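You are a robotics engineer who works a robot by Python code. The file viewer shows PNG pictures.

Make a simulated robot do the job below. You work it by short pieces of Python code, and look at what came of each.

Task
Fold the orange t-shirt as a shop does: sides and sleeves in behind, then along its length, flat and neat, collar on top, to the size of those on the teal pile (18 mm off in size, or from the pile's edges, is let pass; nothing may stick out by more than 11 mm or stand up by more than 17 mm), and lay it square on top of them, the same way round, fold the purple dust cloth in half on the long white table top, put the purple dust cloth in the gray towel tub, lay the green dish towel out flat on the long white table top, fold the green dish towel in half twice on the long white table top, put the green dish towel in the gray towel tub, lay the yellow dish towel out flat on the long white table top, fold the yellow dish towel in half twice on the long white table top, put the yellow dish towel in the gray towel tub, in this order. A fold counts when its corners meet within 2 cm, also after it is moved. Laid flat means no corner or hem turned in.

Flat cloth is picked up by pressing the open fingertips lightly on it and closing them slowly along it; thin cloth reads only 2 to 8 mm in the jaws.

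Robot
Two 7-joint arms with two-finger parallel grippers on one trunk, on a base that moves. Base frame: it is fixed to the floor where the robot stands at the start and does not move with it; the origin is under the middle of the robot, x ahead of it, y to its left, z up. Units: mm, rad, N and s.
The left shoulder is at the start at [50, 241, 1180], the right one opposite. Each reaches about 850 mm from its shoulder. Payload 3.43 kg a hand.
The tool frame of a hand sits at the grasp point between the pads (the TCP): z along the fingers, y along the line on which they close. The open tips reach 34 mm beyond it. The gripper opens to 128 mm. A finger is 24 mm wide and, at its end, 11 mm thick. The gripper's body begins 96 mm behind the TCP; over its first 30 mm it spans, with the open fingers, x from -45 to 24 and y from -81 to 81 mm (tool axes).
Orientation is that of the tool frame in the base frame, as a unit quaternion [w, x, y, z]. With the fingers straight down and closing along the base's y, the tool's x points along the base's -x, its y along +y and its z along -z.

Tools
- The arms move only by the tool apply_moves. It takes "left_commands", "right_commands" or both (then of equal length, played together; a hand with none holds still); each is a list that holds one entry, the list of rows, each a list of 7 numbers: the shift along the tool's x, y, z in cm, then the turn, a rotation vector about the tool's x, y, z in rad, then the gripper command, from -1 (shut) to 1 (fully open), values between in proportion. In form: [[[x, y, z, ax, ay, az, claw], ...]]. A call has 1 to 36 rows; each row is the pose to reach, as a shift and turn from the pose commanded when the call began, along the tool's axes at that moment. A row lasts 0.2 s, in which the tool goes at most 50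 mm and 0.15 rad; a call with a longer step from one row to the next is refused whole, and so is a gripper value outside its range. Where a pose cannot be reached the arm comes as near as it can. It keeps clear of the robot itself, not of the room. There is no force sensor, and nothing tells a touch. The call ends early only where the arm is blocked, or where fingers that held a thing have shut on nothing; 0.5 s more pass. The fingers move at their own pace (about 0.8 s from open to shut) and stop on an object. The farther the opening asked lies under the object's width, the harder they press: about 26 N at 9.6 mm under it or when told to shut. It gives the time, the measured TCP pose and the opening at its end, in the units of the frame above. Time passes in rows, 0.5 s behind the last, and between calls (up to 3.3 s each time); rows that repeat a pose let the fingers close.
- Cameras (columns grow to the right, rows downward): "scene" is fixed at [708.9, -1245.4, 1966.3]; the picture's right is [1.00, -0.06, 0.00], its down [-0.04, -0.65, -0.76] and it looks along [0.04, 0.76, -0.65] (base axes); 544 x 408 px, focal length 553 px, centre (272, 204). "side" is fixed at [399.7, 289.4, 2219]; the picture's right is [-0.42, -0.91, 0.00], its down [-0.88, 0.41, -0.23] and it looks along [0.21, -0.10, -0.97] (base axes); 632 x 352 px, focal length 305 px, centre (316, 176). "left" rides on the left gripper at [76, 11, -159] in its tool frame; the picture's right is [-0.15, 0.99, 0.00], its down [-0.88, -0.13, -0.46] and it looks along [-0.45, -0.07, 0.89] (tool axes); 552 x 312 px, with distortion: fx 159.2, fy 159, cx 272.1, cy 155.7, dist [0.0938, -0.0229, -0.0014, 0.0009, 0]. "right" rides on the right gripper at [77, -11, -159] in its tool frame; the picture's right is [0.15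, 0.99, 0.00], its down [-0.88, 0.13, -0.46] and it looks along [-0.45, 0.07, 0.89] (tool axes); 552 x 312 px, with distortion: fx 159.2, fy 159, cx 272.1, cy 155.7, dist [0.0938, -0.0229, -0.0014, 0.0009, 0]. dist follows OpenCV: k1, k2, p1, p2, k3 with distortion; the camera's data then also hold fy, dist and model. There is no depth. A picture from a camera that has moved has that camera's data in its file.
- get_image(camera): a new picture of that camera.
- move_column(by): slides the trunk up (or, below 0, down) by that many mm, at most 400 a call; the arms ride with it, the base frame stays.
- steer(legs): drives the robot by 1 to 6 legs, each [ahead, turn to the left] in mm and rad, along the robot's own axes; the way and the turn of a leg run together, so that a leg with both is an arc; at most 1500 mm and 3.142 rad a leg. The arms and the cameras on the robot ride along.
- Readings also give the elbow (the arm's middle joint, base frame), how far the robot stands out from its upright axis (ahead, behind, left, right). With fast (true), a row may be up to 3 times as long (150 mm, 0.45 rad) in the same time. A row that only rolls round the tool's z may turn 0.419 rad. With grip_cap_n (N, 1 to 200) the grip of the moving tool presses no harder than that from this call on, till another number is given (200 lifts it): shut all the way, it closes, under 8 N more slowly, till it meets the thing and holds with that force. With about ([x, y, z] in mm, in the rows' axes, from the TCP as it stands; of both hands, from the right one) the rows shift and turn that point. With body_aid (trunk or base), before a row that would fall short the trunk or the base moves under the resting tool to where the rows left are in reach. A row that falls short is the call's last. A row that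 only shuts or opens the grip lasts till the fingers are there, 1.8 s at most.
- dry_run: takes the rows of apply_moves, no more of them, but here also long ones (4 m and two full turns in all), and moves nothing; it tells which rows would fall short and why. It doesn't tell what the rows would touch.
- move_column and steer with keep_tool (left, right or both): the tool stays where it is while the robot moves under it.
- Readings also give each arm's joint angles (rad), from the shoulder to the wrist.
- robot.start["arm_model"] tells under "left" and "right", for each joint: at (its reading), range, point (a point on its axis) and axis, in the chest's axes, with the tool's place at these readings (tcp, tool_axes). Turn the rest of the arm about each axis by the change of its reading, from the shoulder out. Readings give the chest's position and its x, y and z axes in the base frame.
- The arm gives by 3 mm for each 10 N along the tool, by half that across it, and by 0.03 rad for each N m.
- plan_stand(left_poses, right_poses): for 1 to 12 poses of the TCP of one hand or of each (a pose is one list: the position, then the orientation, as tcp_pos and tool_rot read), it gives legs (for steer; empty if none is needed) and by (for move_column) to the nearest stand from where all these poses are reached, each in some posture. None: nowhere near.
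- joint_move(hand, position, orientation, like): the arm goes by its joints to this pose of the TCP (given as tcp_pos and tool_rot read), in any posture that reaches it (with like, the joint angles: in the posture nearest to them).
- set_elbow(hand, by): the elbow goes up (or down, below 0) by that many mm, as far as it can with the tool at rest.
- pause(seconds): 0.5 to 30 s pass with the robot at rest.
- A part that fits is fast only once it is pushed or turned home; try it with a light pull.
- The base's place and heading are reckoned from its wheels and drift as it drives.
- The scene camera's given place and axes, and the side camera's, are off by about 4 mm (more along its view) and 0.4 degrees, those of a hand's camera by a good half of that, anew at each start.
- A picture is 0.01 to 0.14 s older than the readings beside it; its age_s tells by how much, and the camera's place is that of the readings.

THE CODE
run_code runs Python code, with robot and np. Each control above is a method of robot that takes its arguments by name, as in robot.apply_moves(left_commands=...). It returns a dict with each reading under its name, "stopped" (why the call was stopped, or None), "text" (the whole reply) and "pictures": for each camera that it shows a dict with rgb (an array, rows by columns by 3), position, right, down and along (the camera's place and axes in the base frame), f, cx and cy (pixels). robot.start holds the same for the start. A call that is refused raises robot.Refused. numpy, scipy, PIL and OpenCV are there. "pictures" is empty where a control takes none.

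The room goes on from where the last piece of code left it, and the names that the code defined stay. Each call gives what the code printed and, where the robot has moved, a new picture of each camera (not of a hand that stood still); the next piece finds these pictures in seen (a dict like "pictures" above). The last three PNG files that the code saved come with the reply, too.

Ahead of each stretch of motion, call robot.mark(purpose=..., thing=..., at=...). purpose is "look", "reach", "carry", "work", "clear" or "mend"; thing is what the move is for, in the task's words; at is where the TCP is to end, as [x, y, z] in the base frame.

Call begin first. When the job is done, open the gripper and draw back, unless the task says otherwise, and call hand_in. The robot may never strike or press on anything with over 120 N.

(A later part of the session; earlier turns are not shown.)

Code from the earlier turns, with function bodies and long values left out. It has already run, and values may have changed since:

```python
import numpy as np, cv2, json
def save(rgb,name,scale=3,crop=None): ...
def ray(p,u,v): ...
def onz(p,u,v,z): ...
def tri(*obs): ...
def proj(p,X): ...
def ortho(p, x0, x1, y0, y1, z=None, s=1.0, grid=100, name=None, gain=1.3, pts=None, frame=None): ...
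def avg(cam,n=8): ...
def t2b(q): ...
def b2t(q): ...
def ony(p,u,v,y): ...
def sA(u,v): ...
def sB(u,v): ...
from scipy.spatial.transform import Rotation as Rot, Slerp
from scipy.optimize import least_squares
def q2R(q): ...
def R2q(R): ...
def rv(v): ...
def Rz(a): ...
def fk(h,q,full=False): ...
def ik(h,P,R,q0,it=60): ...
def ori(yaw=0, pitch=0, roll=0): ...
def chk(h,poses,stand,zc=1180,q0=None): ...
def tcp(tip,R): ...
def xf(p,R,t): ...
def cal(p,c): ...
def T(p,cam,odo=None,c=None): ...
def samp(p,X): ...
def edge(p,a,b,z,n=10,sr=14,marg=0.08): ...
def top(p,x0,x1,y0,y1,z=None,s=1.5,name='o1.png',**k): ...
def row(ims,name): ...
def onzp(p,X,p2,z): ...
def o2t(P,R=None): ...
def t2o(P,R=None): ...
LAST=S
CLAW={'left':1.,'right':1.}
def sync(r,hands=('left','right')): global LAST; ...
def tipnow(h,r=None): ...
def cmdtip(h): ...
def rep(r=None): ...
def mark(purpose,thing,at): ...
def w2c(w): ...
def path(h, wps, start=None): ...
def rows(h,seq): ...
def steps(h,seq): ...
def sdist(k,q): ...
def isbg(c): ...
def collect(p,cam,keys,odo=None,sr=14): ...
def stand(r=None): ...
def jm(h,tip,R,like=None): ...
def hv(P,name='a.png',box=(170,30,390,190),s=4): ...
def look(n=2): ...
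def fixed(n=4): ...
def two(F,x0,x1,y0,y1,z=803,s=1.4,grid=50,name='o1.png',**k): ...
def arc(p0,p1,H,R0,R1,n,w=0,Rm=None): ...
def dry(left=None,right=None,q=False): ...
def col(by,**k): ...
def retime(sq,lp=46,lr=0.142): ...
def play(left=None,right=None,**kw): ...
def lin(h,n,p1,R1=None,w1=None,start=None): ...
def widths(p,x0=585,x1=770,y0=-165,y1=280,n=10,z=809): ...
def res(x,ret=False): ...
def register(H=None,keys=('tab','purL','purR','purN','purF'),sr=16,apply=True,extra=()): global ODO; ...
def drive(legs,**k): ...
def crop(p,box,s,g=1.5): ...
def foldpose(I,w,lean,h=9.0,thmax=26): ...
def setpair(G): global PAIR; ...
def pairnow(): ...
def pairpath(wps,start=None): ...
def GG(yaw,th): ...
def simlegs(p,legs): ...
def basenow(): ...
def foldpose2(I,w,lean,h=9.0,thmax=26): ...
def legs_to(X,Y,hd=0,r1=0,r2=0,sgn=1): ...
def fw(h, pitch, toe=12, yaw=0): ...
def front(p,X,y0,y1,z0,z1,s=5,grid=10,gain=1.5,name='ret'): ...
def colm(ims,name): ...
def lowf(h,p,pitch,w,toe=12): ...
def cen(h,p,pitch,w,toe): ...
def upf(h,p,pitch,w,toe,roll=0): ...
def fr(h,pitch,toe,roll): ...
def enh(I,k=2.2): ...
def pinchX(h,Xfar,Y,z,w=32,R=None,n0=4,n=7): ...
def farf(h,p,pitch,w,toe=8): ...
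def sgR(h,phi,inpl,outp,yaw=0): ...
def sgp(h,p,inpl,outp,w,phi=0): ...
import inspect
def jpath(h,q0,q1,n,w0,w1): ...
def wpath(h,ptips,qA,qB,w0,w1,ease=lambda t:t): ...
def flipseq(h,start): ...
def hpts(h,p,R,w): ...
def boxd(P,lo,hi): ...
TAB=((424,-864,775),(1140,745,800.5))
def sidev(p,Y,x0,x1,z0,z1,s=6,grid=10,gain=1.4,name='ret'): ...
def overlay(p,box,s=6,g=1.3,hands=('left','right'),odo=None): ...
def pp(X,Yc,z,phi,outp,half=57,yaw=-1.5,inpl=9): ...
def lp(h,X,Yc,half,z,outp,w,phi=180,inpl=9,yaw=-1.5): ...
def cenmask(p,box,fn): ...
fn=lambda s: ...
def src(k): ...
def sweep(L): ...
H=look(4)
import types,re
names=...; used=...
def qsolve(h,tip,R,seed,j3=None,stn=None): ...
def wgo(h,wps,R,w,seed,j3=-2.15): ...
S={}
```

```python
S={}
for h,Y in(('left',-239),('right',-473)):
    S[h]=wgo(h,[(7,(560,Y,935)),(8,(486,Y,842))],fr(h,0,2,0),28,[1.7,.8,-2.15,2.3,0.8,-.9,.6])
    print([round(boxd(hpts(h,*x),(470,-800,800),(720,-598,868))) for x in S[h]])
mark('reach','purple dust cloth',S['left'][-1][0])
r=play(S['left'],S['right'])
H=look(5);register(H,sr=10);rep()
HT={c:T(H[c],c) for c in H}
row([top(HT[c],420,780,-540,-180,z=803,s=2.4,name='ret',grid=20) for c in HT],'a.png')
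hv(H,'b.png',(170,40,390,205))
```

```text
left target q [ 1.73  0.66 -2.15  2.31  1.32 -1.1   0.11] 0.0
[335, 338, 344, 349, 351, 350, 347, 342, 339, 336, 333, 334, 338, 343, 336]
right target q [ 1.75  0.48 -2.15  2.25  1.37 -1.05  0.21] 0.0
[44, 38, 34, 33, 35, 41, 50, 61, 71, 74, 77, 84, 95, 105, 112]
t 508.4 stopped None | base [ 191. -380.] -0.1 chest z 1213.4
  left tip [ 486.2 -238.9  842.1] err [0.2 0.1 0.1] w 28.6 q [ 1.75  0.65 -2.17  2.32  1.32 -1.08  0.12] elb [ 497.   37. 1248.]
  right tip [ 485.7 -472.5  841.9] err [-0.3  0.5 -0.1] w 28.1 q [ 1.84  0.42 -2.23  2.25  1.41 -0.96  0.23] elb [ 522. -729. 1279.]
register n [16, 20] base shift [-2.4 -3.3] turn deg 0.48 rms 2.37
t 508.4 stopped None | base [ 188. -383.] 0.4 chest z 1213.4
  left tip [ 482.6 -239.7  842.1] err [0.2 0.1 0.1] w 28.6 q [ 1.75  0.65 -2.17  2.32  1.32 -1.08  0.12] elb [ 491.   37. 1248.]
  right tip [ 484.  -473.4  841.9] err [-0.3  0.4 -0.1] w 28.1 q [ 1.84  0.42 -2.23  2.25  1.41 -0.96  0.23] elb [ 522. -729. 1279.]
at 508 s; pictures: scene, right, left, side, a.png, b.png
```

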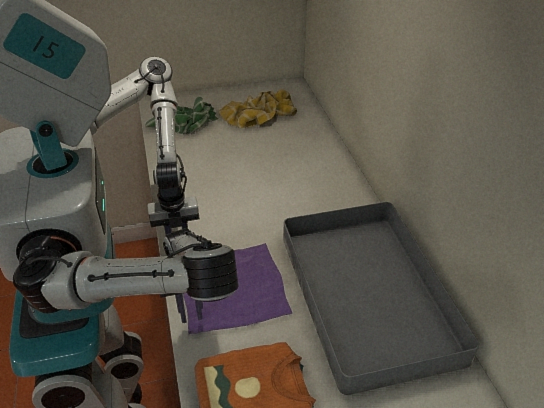

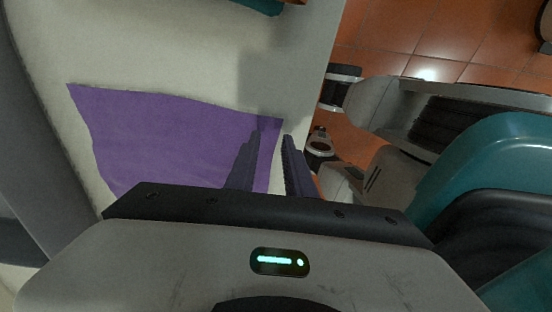

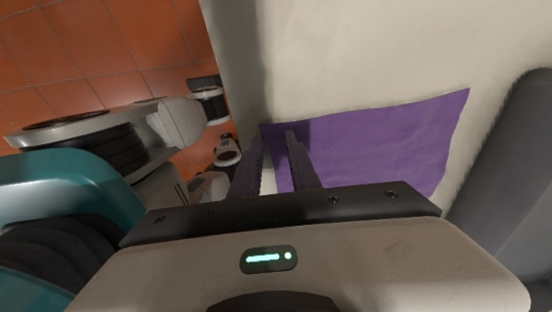

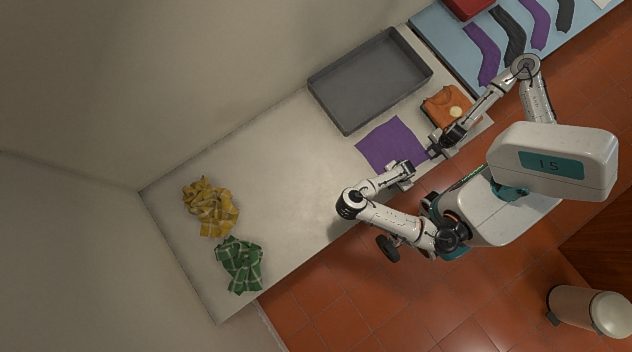

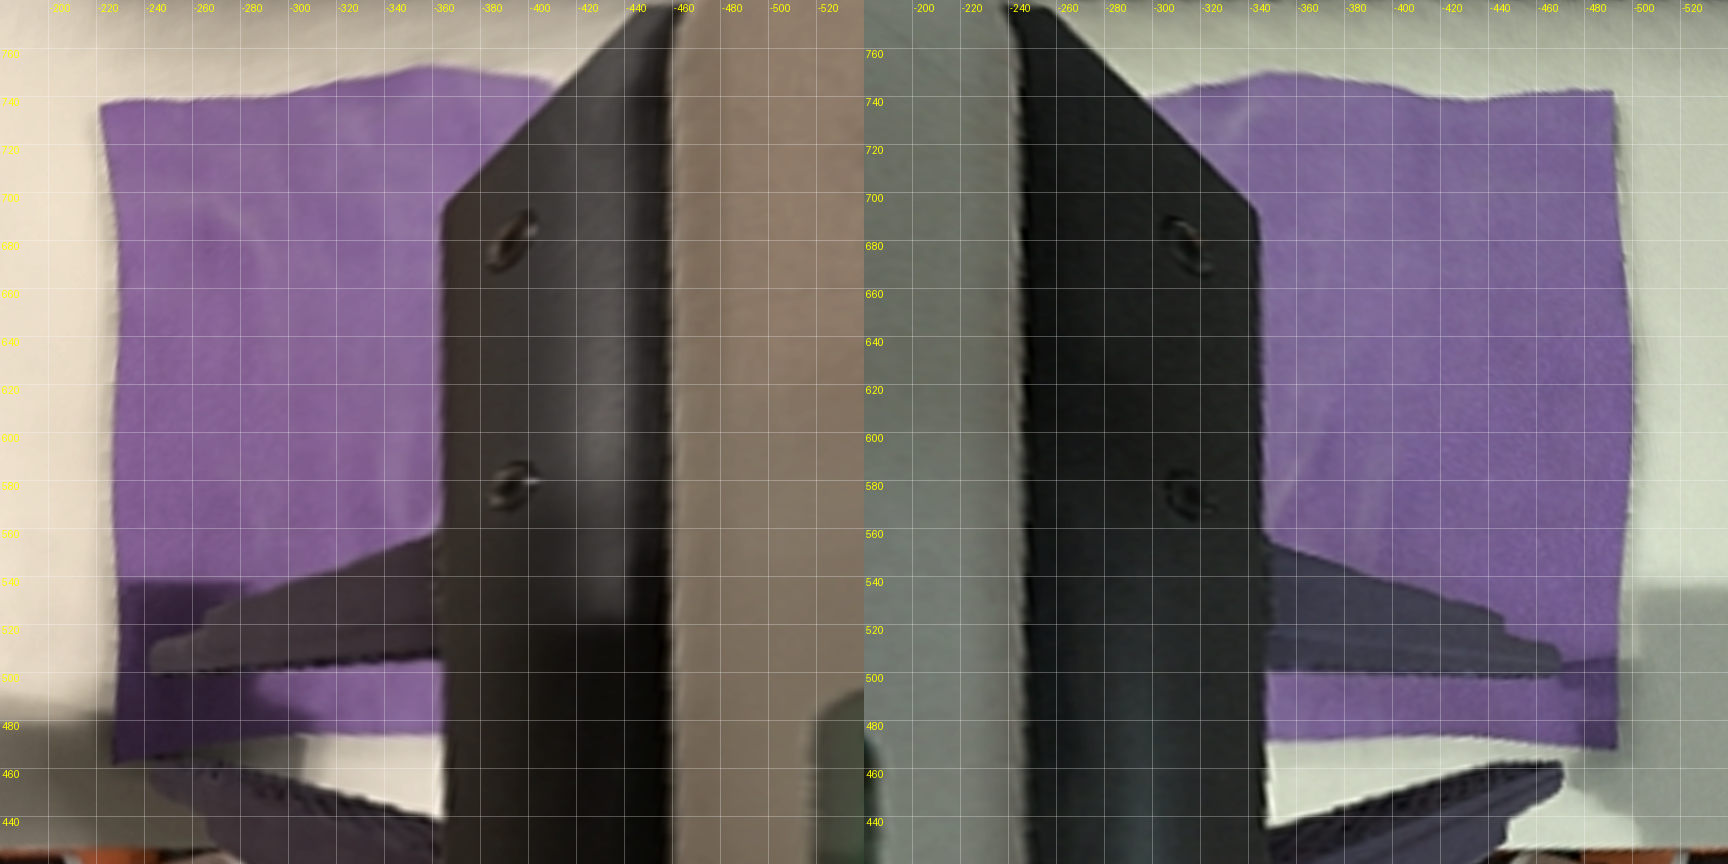

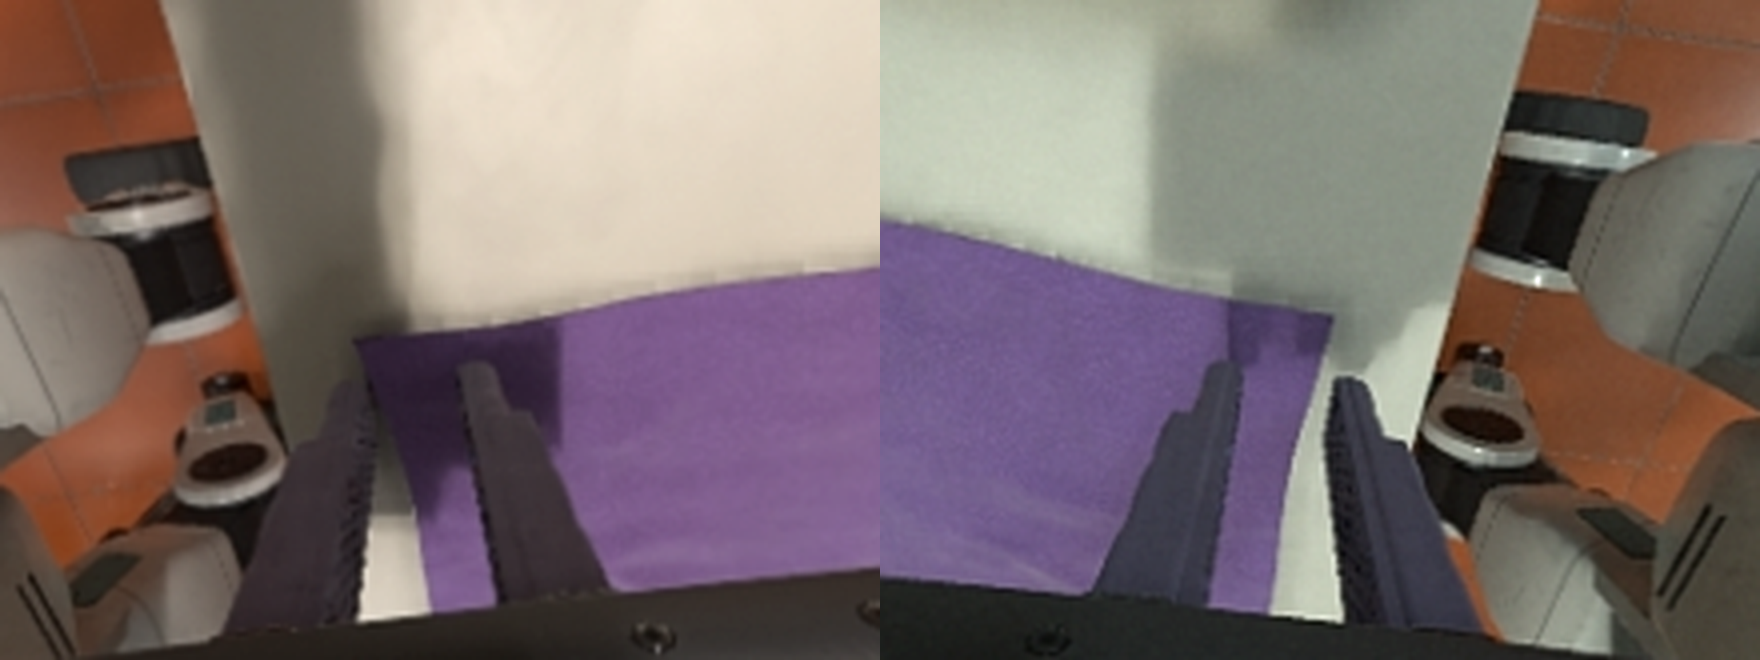

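```python
def pinch(h,E,nrm,z,R,w=28,ov=4,n0=3,n=7,t=3,start=None,hover=12,stay='inner'):
    E=np.array(E,float);nrm=np.array(nrm,float);nrm/=np.linalg.norm(nrm)
    c0=E+nrm*(ov+w/2);c1=E+nrm*(ov+w-t/2) if stay=='inner' else E+nrm*(ov+t/2) if stay=='outer' else c0
    s=path(h,[(n0,(*c0,z+hover),R,w),(2,(*c0,z),R,w)],start=start);k=len(s)
    s+=lin(h,n,(*c1,z+0.5),R,0,start=s[-1]);s+=[s[-1]]*2
    return s,k
l,k=pinch('left',(464,-242),(1,0),800,fr('left',0,0,0));r_r,k=pinch('right',(469,-477),(1,0),800,fr('right',0,0,0))
mark('reach','purple dust cloth',l[-1][0])
play(l[:k],r_r[:k])
H1=look(2);hv(H1,'a.png',(200,70,360,190),5)
```

```text
t 510.3 stopped None | base [ 188. -383.] 0.4 chest z 1216.8
  left tip [ 482.7 -242.1  801.9] err [ 0.7 -0.1  1.9] w 27.4 q [ 1.64  0.56 -2.21  2.23  1.21 -1.07  0.17] elb [ 507.   16. 1223.]
  right tip [ 486.7 -476.6  801.5] err [-0.3  0.4  1.5] w 28.1 q [ 1.68  0.39 -2.23  2.16  1.28 -1.01  0.26] elb [ 531. -723. 1237.]
at 510 s; pictures: scene, right, left, side, a.png
```

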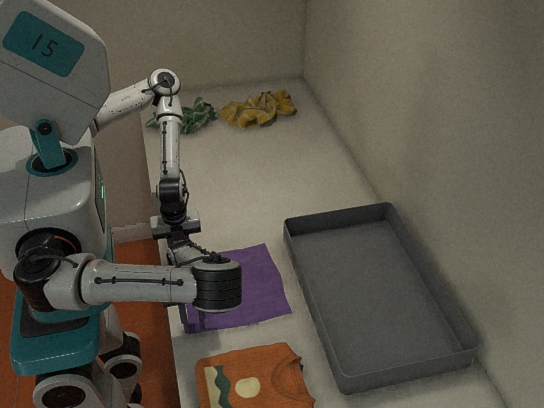

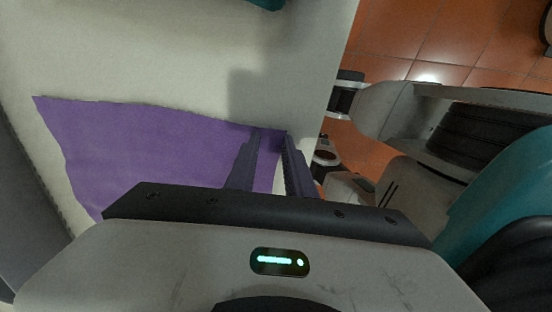

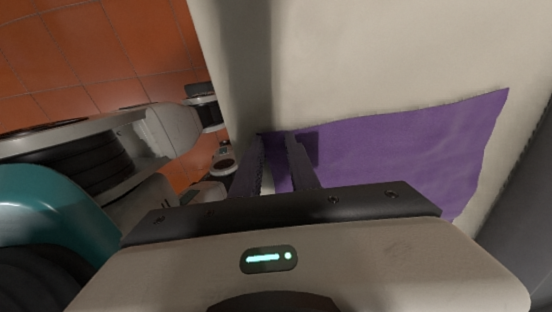

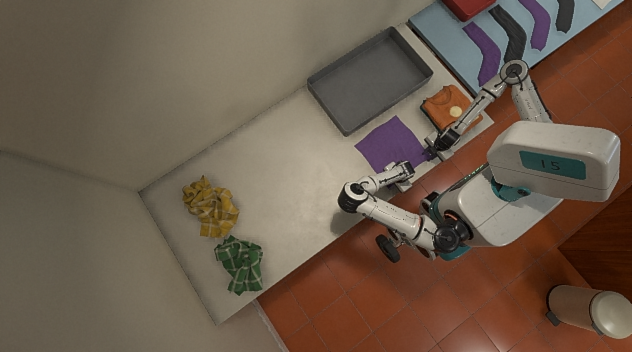

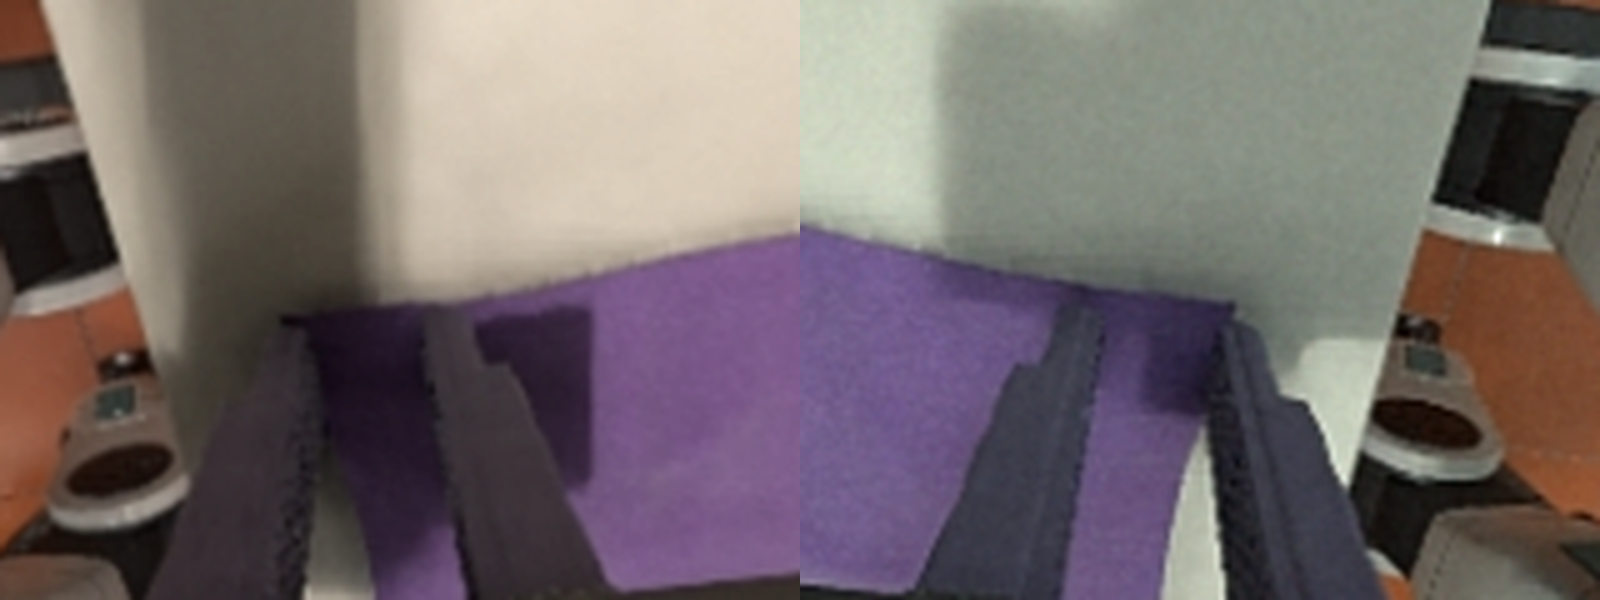

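```python
play(l[k:],r_r[k:])
H1=look(2)
mark('work','purple dust cloth',(735,-240,815))
l=path('left',[(3,(503,-242,835),None,0)]);r_r=path('right',[(3,(508,-477,835),None,0)])
play(l,r_r)
H=look(3);F=fixed(3)
hv(H1,'a.png',(200,70,360,190),5);hv(H,'b.png',(200,70,360,190),5)
```

```text
t 512.2 stopped None | base [ 188. -383.] 0.4 chest z 1216.7
  left tip [ 493.8 -243.4  802. ] err [-0.7 -1.4  1.5] w 0.9 q [ 1.64  0.57 -2.2   2.19  1.25 -1.06  0.11] elb [ 506.   17. 1224.]
  right tip [ 498.7 -476.1  801.9] err [-0.8  0.9  1.4] w 2.1 q [ 1.69  0.4  -2.23  2.13  1.31 -1.    0.2 ] elb [ 530. -725. 1238.]
t 513.3 stopped None | base [ 188. -383.] 0.4 chest z 1216.7
  left tip [ 503.1 -241.9  835.3] err [0.1 0.1 0.3] w 0.3 q [ 1.72  0.6  -2.15  2.22  1.35 -1.1   0.06] elb [ 499.   25. 1245.]
  right tip [ 507.7 -477.3  835.4] err [-0.3 -0.3  0.4] w 2.1 q [ 1.76  0.44 -2.18  2.15  1.42 -1.04  0.14] elb [ 525. -735. 1260.]
at 513 s; pictures: scene, right, left, side, a.png, b.png
```

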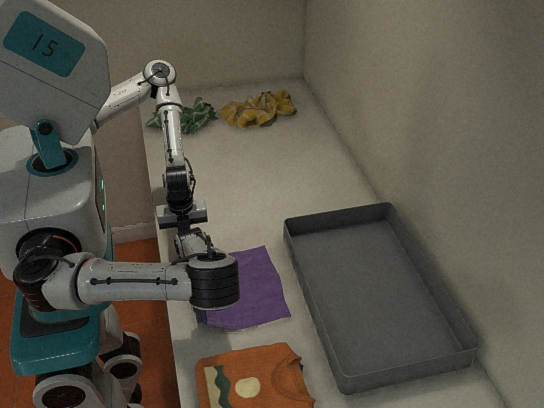

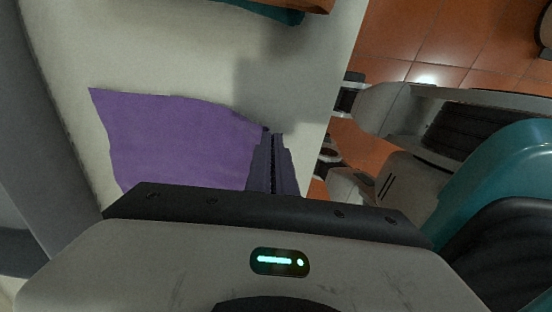

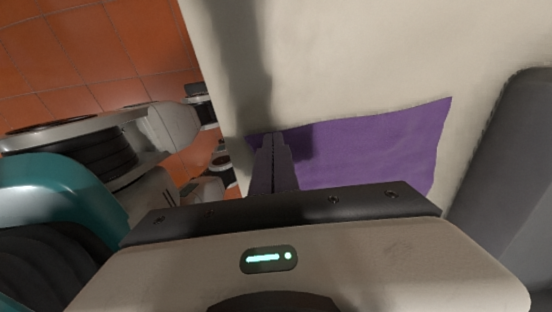

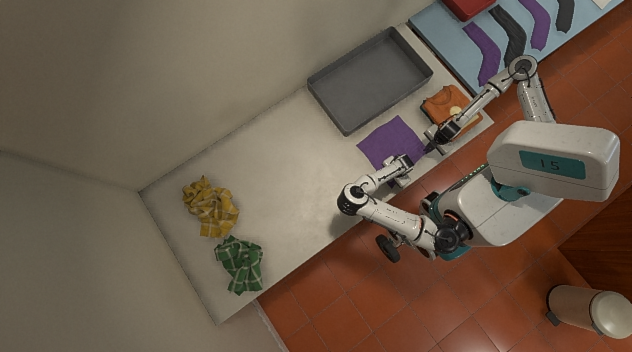

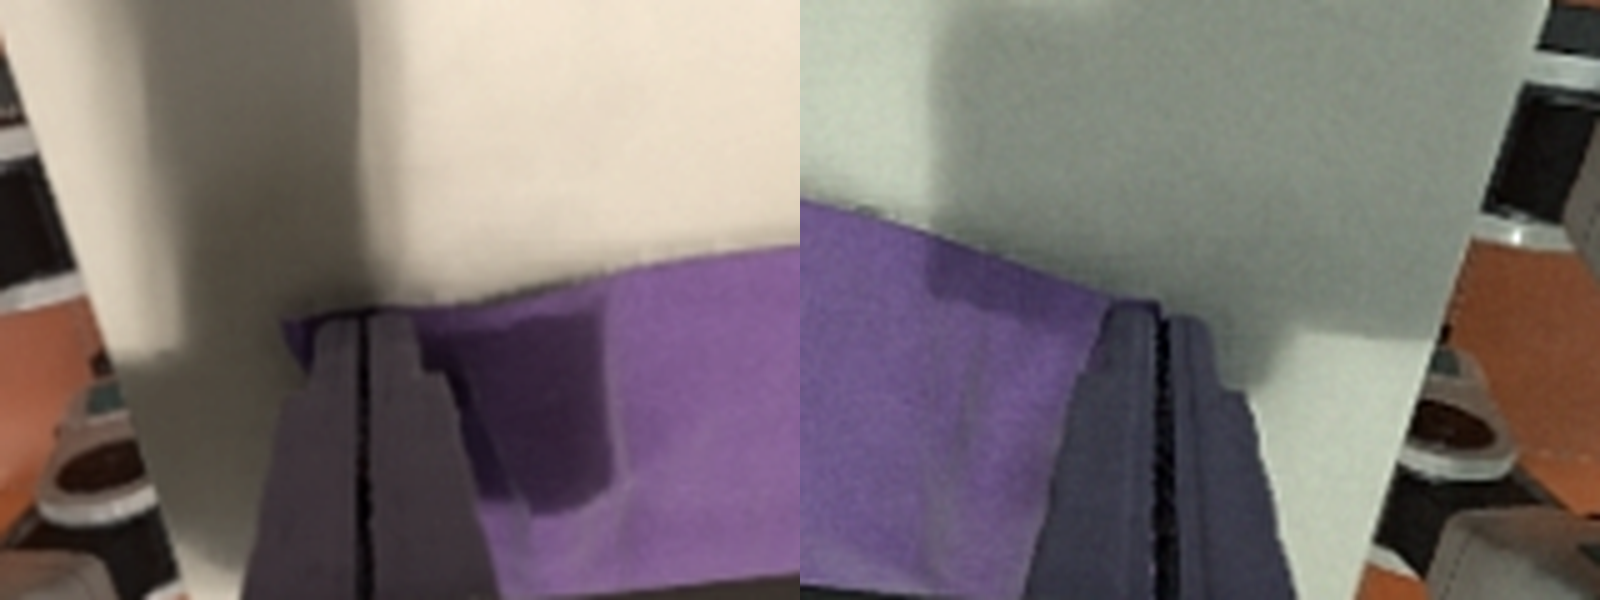

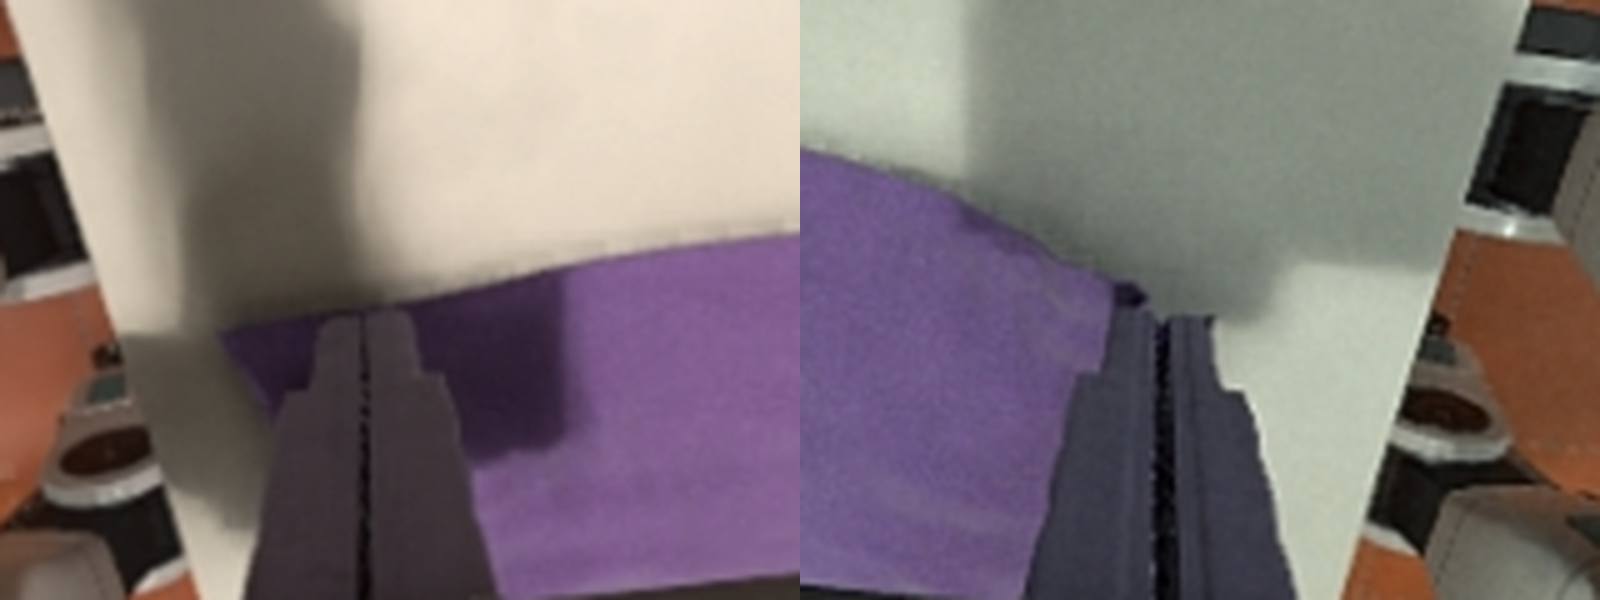

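```python
HT={c:T(H[c],c) for c in H}
row([top(HT[c],420,780,-540,-180,z=803,s=2.4,name='ret',grid=20) for c in HT],'a.png')
```

```text
at 513 s; pictures: a.png
```

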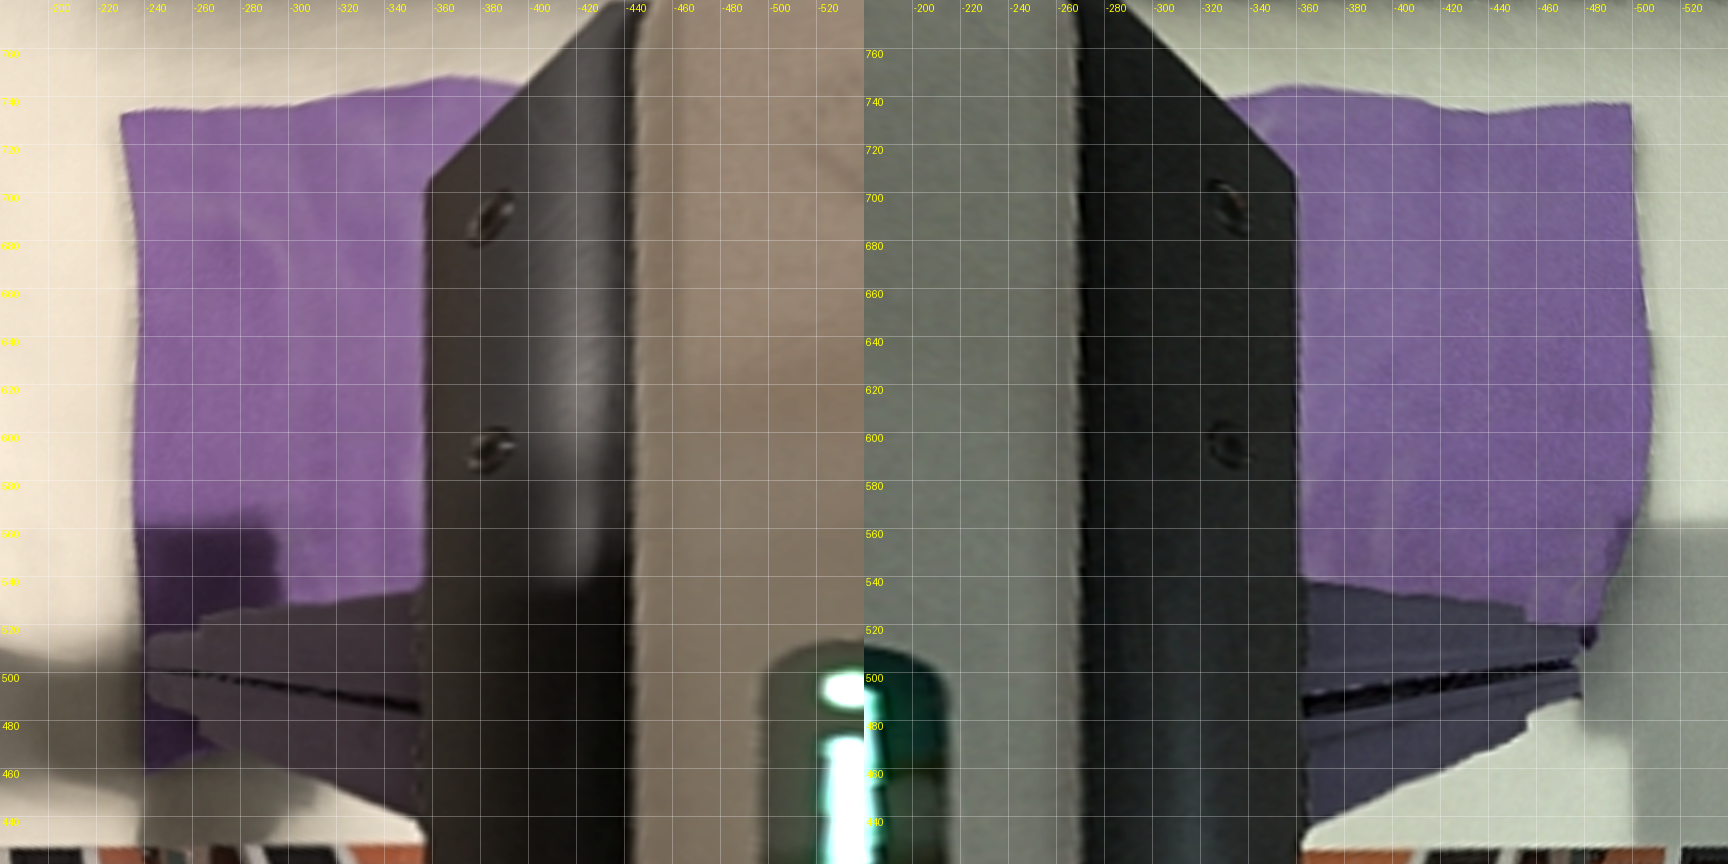

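```python
l,k=pinch('left',(464,-255),(1,0),800,fr('left',0,0,0),w=38,ov=3,n0=3,n=9)
mark('mend','purple dust cloth',l[-1][0])
play(l)
H=look(3);hv(H,'b.png',(200,70,360,190),5)
```

```text
t 516.5 stopped None | base [ 188. -383.] 0.4 chest z 1215.6
  left tip [ 502.9 -255.5  802. ] err [-0.6 -0.5  1.5] w 4.6 q [ 1.64  0.52 -2.18  2.15  1.29 -1.06  0.1 ] elb [ 513.    4. 1224.]
  right tip [ 507.3 -477.2  835. ] err [-0.7 -0.2  0. ] w 2.1 q [ 1.76  0.44 -2.18  2.16  1.42 -1.04  0.14] elb [ 525. -735. 1259.]
at 517 s; pictures: scene, left, side, b.png
```

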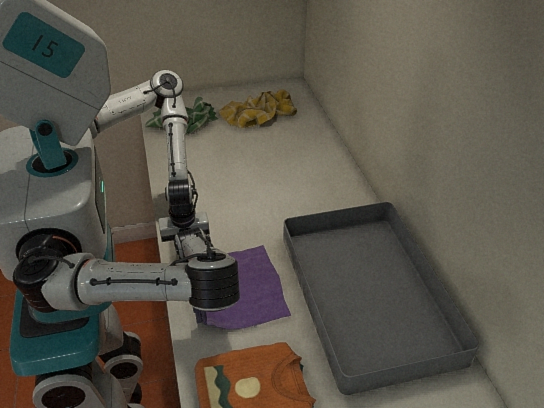

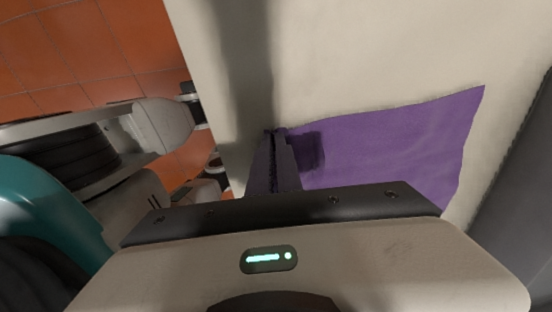

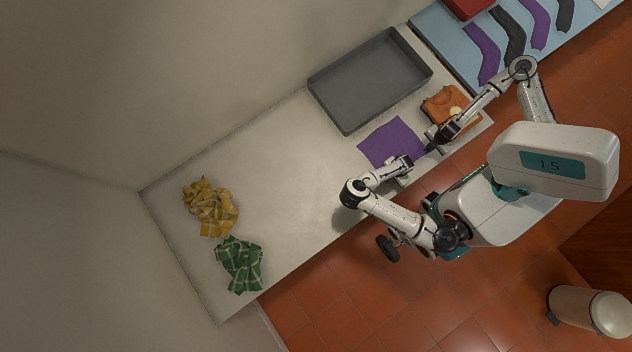

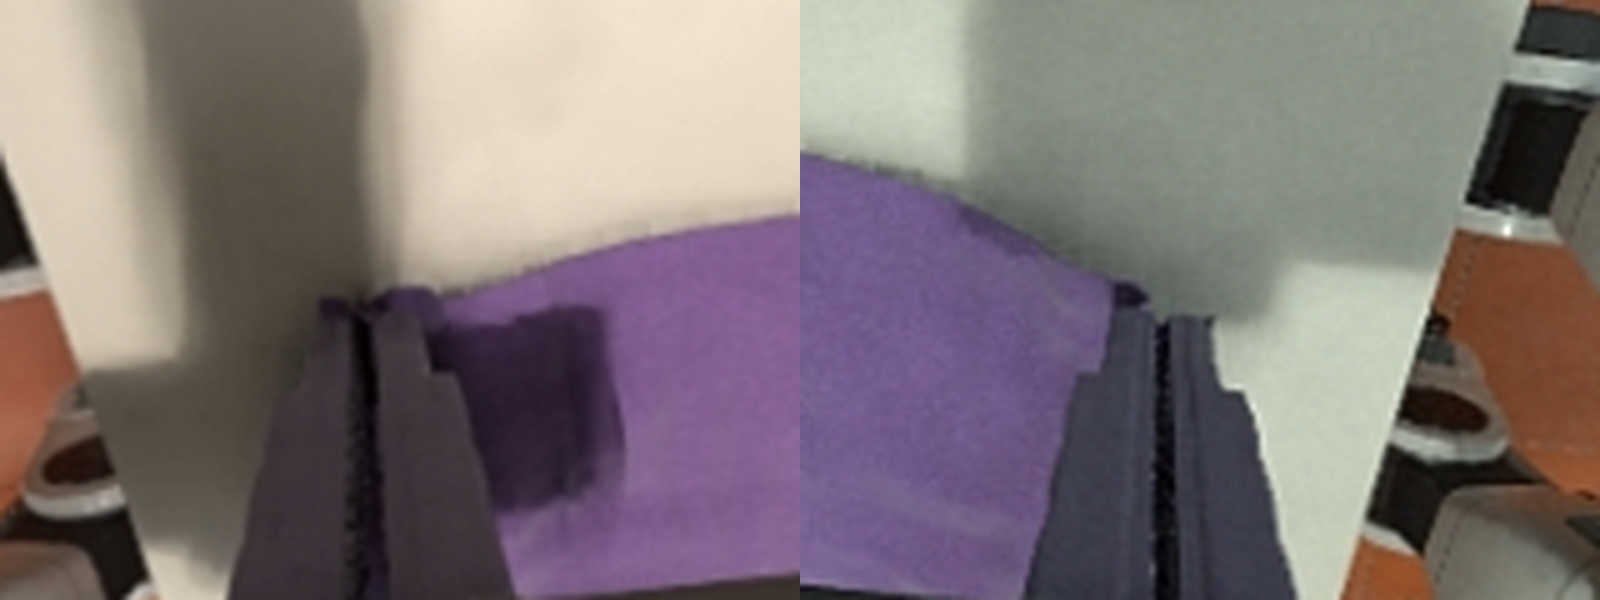

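```python
l=path('left',[(3,(516,-252,842),None,0),(3,(560,-250,878),None,0),(3,(620,-249,884),fr('left',-4,0,0),0),(3,(674,-248,852),fr('left',-10,0,0),0)])
r_r=path('right',[(3,(518,-478,846),None,0),(3,(564,-480,884),None,0),(3,(630,-481,890),fr('right',-4,0,0),0),(3,(690,-482,854),fr('right',-10,0,0),0)])
mark('work','purple dust cloth',(694,-247,812))
play(l,r_r)
H=look(4);HT={c:T(H[c],c) for c in H}
row([top(HT[c],500,800,-540,-180,z=803,s=2.4,name='ret',grid=20) for c in HT],'a.png')
hv(H,'b.png',(170,40,390,205))
```

```text
t 519.3 stopped None | base [ 188. -383.] 0.4 chest z 1212.9
  left tip [ 674.3 -249.4  852.1] err [ 0.3 -1.4  0.1] w 2.2 q [ 1.62  0.38 -1.98  1.32  1.87 -1.32 -0.72] elb [ 531.  -39. 1221.]
  right tip [ 690.  -480.4  854.1] err [0.  1.6 0.1] w 2.1 q [ 1.64  0.28 -2.02  1.2   1.95 -1.31 -0.74] elb [ 542. -686. 1225.]
at 519 s; pictures: scene, right, left, side, a.png, b.png
```

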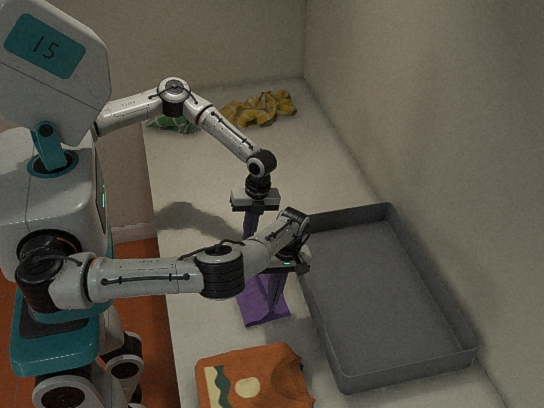

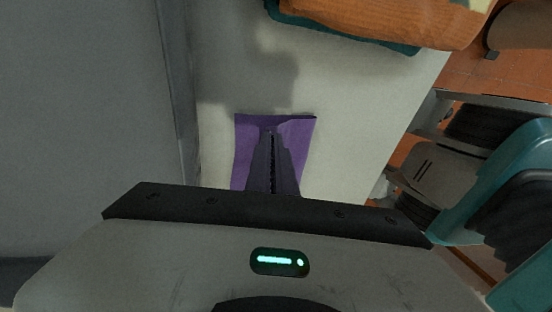

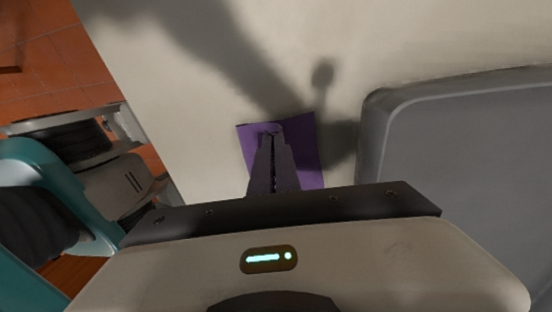

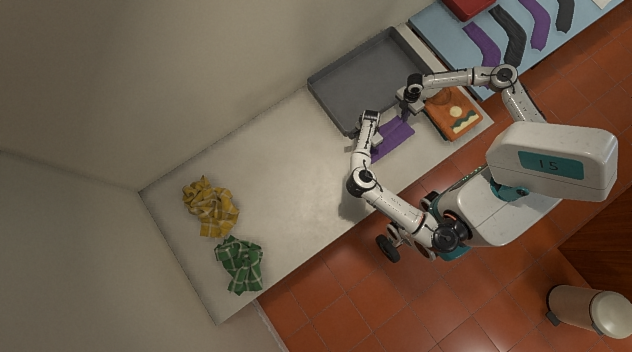

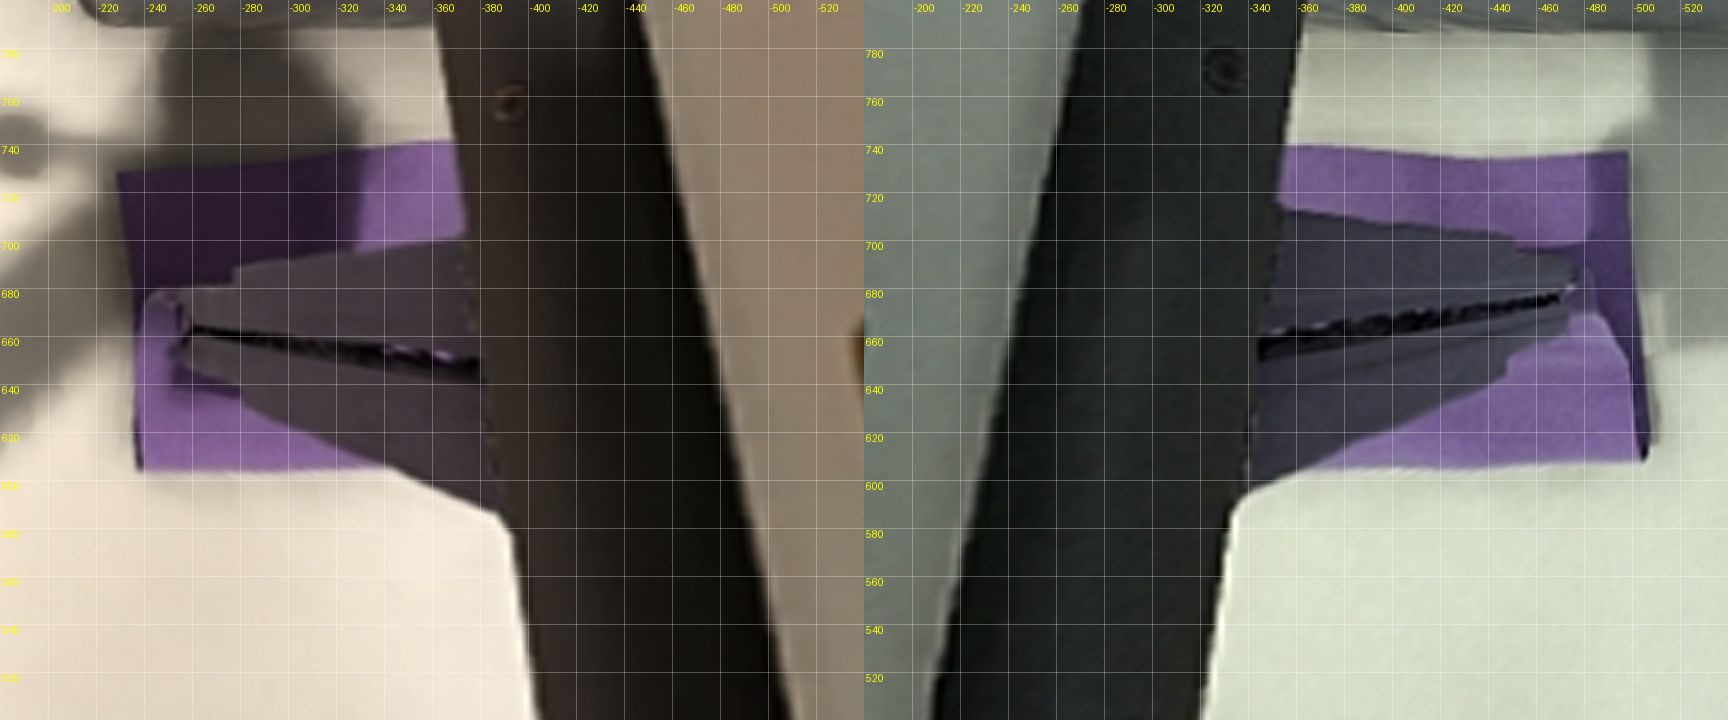

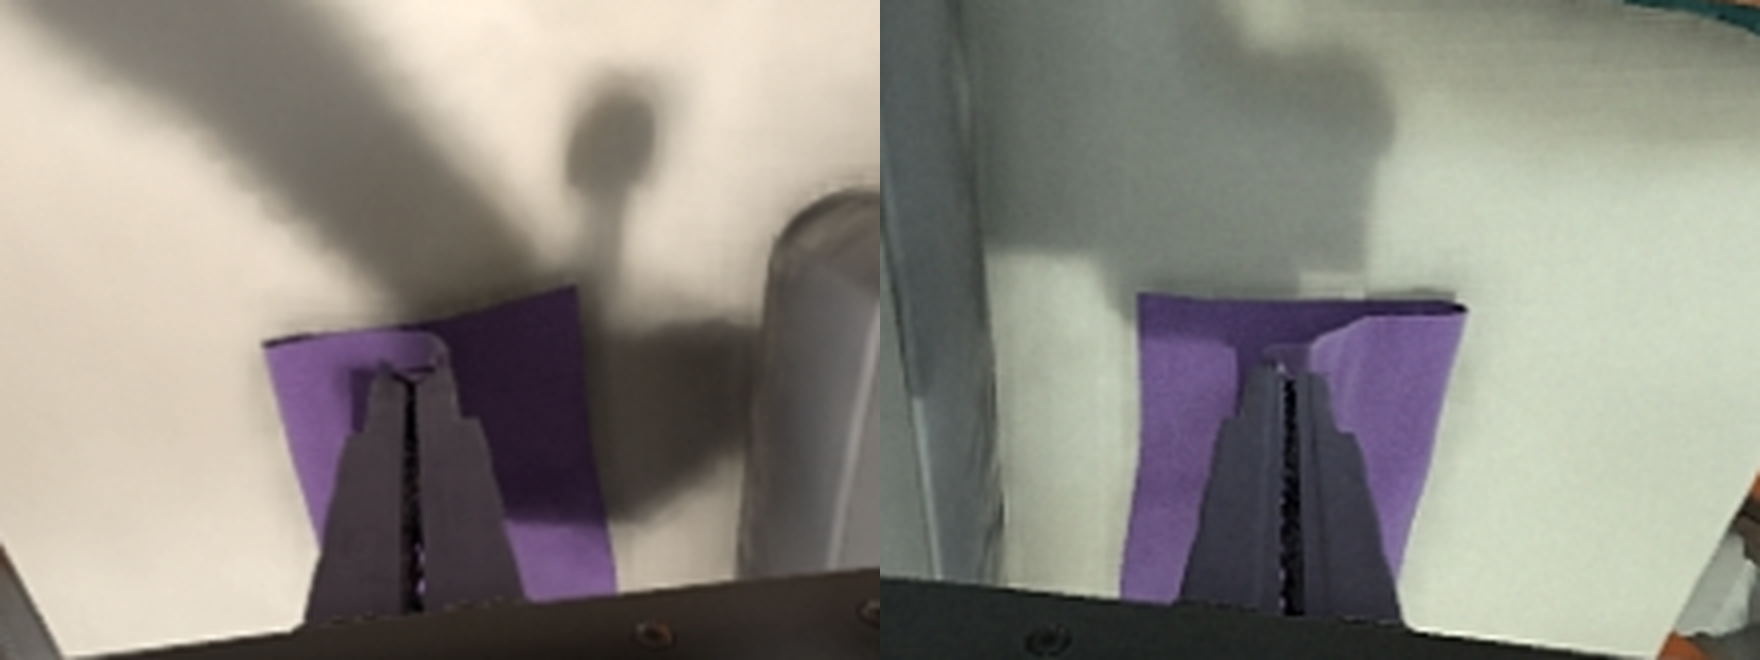

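```python
l=path('left',[(3,(625,-251,884),fr('left',-3,0,0),0),(2,(594,-252,886),fr('left',0,0,0),0),(2,(584,-252,876),None,0)])
r_r=path('right',[(3,(635,-480,894),fr('right',-3,0,0),0),(2,(602,-480,897),fr('right',0,0,0),0),(2,(593,-480,889),None,0)])
mark('mend','purple dust cloth',(680,-249,812))
play(l,r_r)
H=look(4);HT={c:T(H[c],c) for c in H}
row([top(HT[c],500,800,-540,-180,z=803,s=2.4,name='ret',grid=20) for c in HT],'a.png')
hv(H,'b.png',(170,40,390,205))
F=fixed(4);crop(F['scene'],(190,220,320,350),6).save('c.png')
```

```text
t 521.1 stopped None | base [ 188. -383.] 0.4 chest z 1214.4
  left tip [ 583.7 -252.3  876.2] err [-0.3 -0.3  0.2] w 2.2 q [ 1.79  0.55 -2.06  1.96  1.61 -1.16 -0.22] elb [ 504.   11. 1266.]
  right tip [ 592.7 -480.2  889.3] err [-0.3 -0.2  0.3] w 2.1 q [ 1.85  0.46 -2.08  1.91  1.7  -1.14 -0.21] elb [ 516. -742. 1284.]
at 521 s; pictures: scene, right, left, side, a.png, b.png, c.png
```

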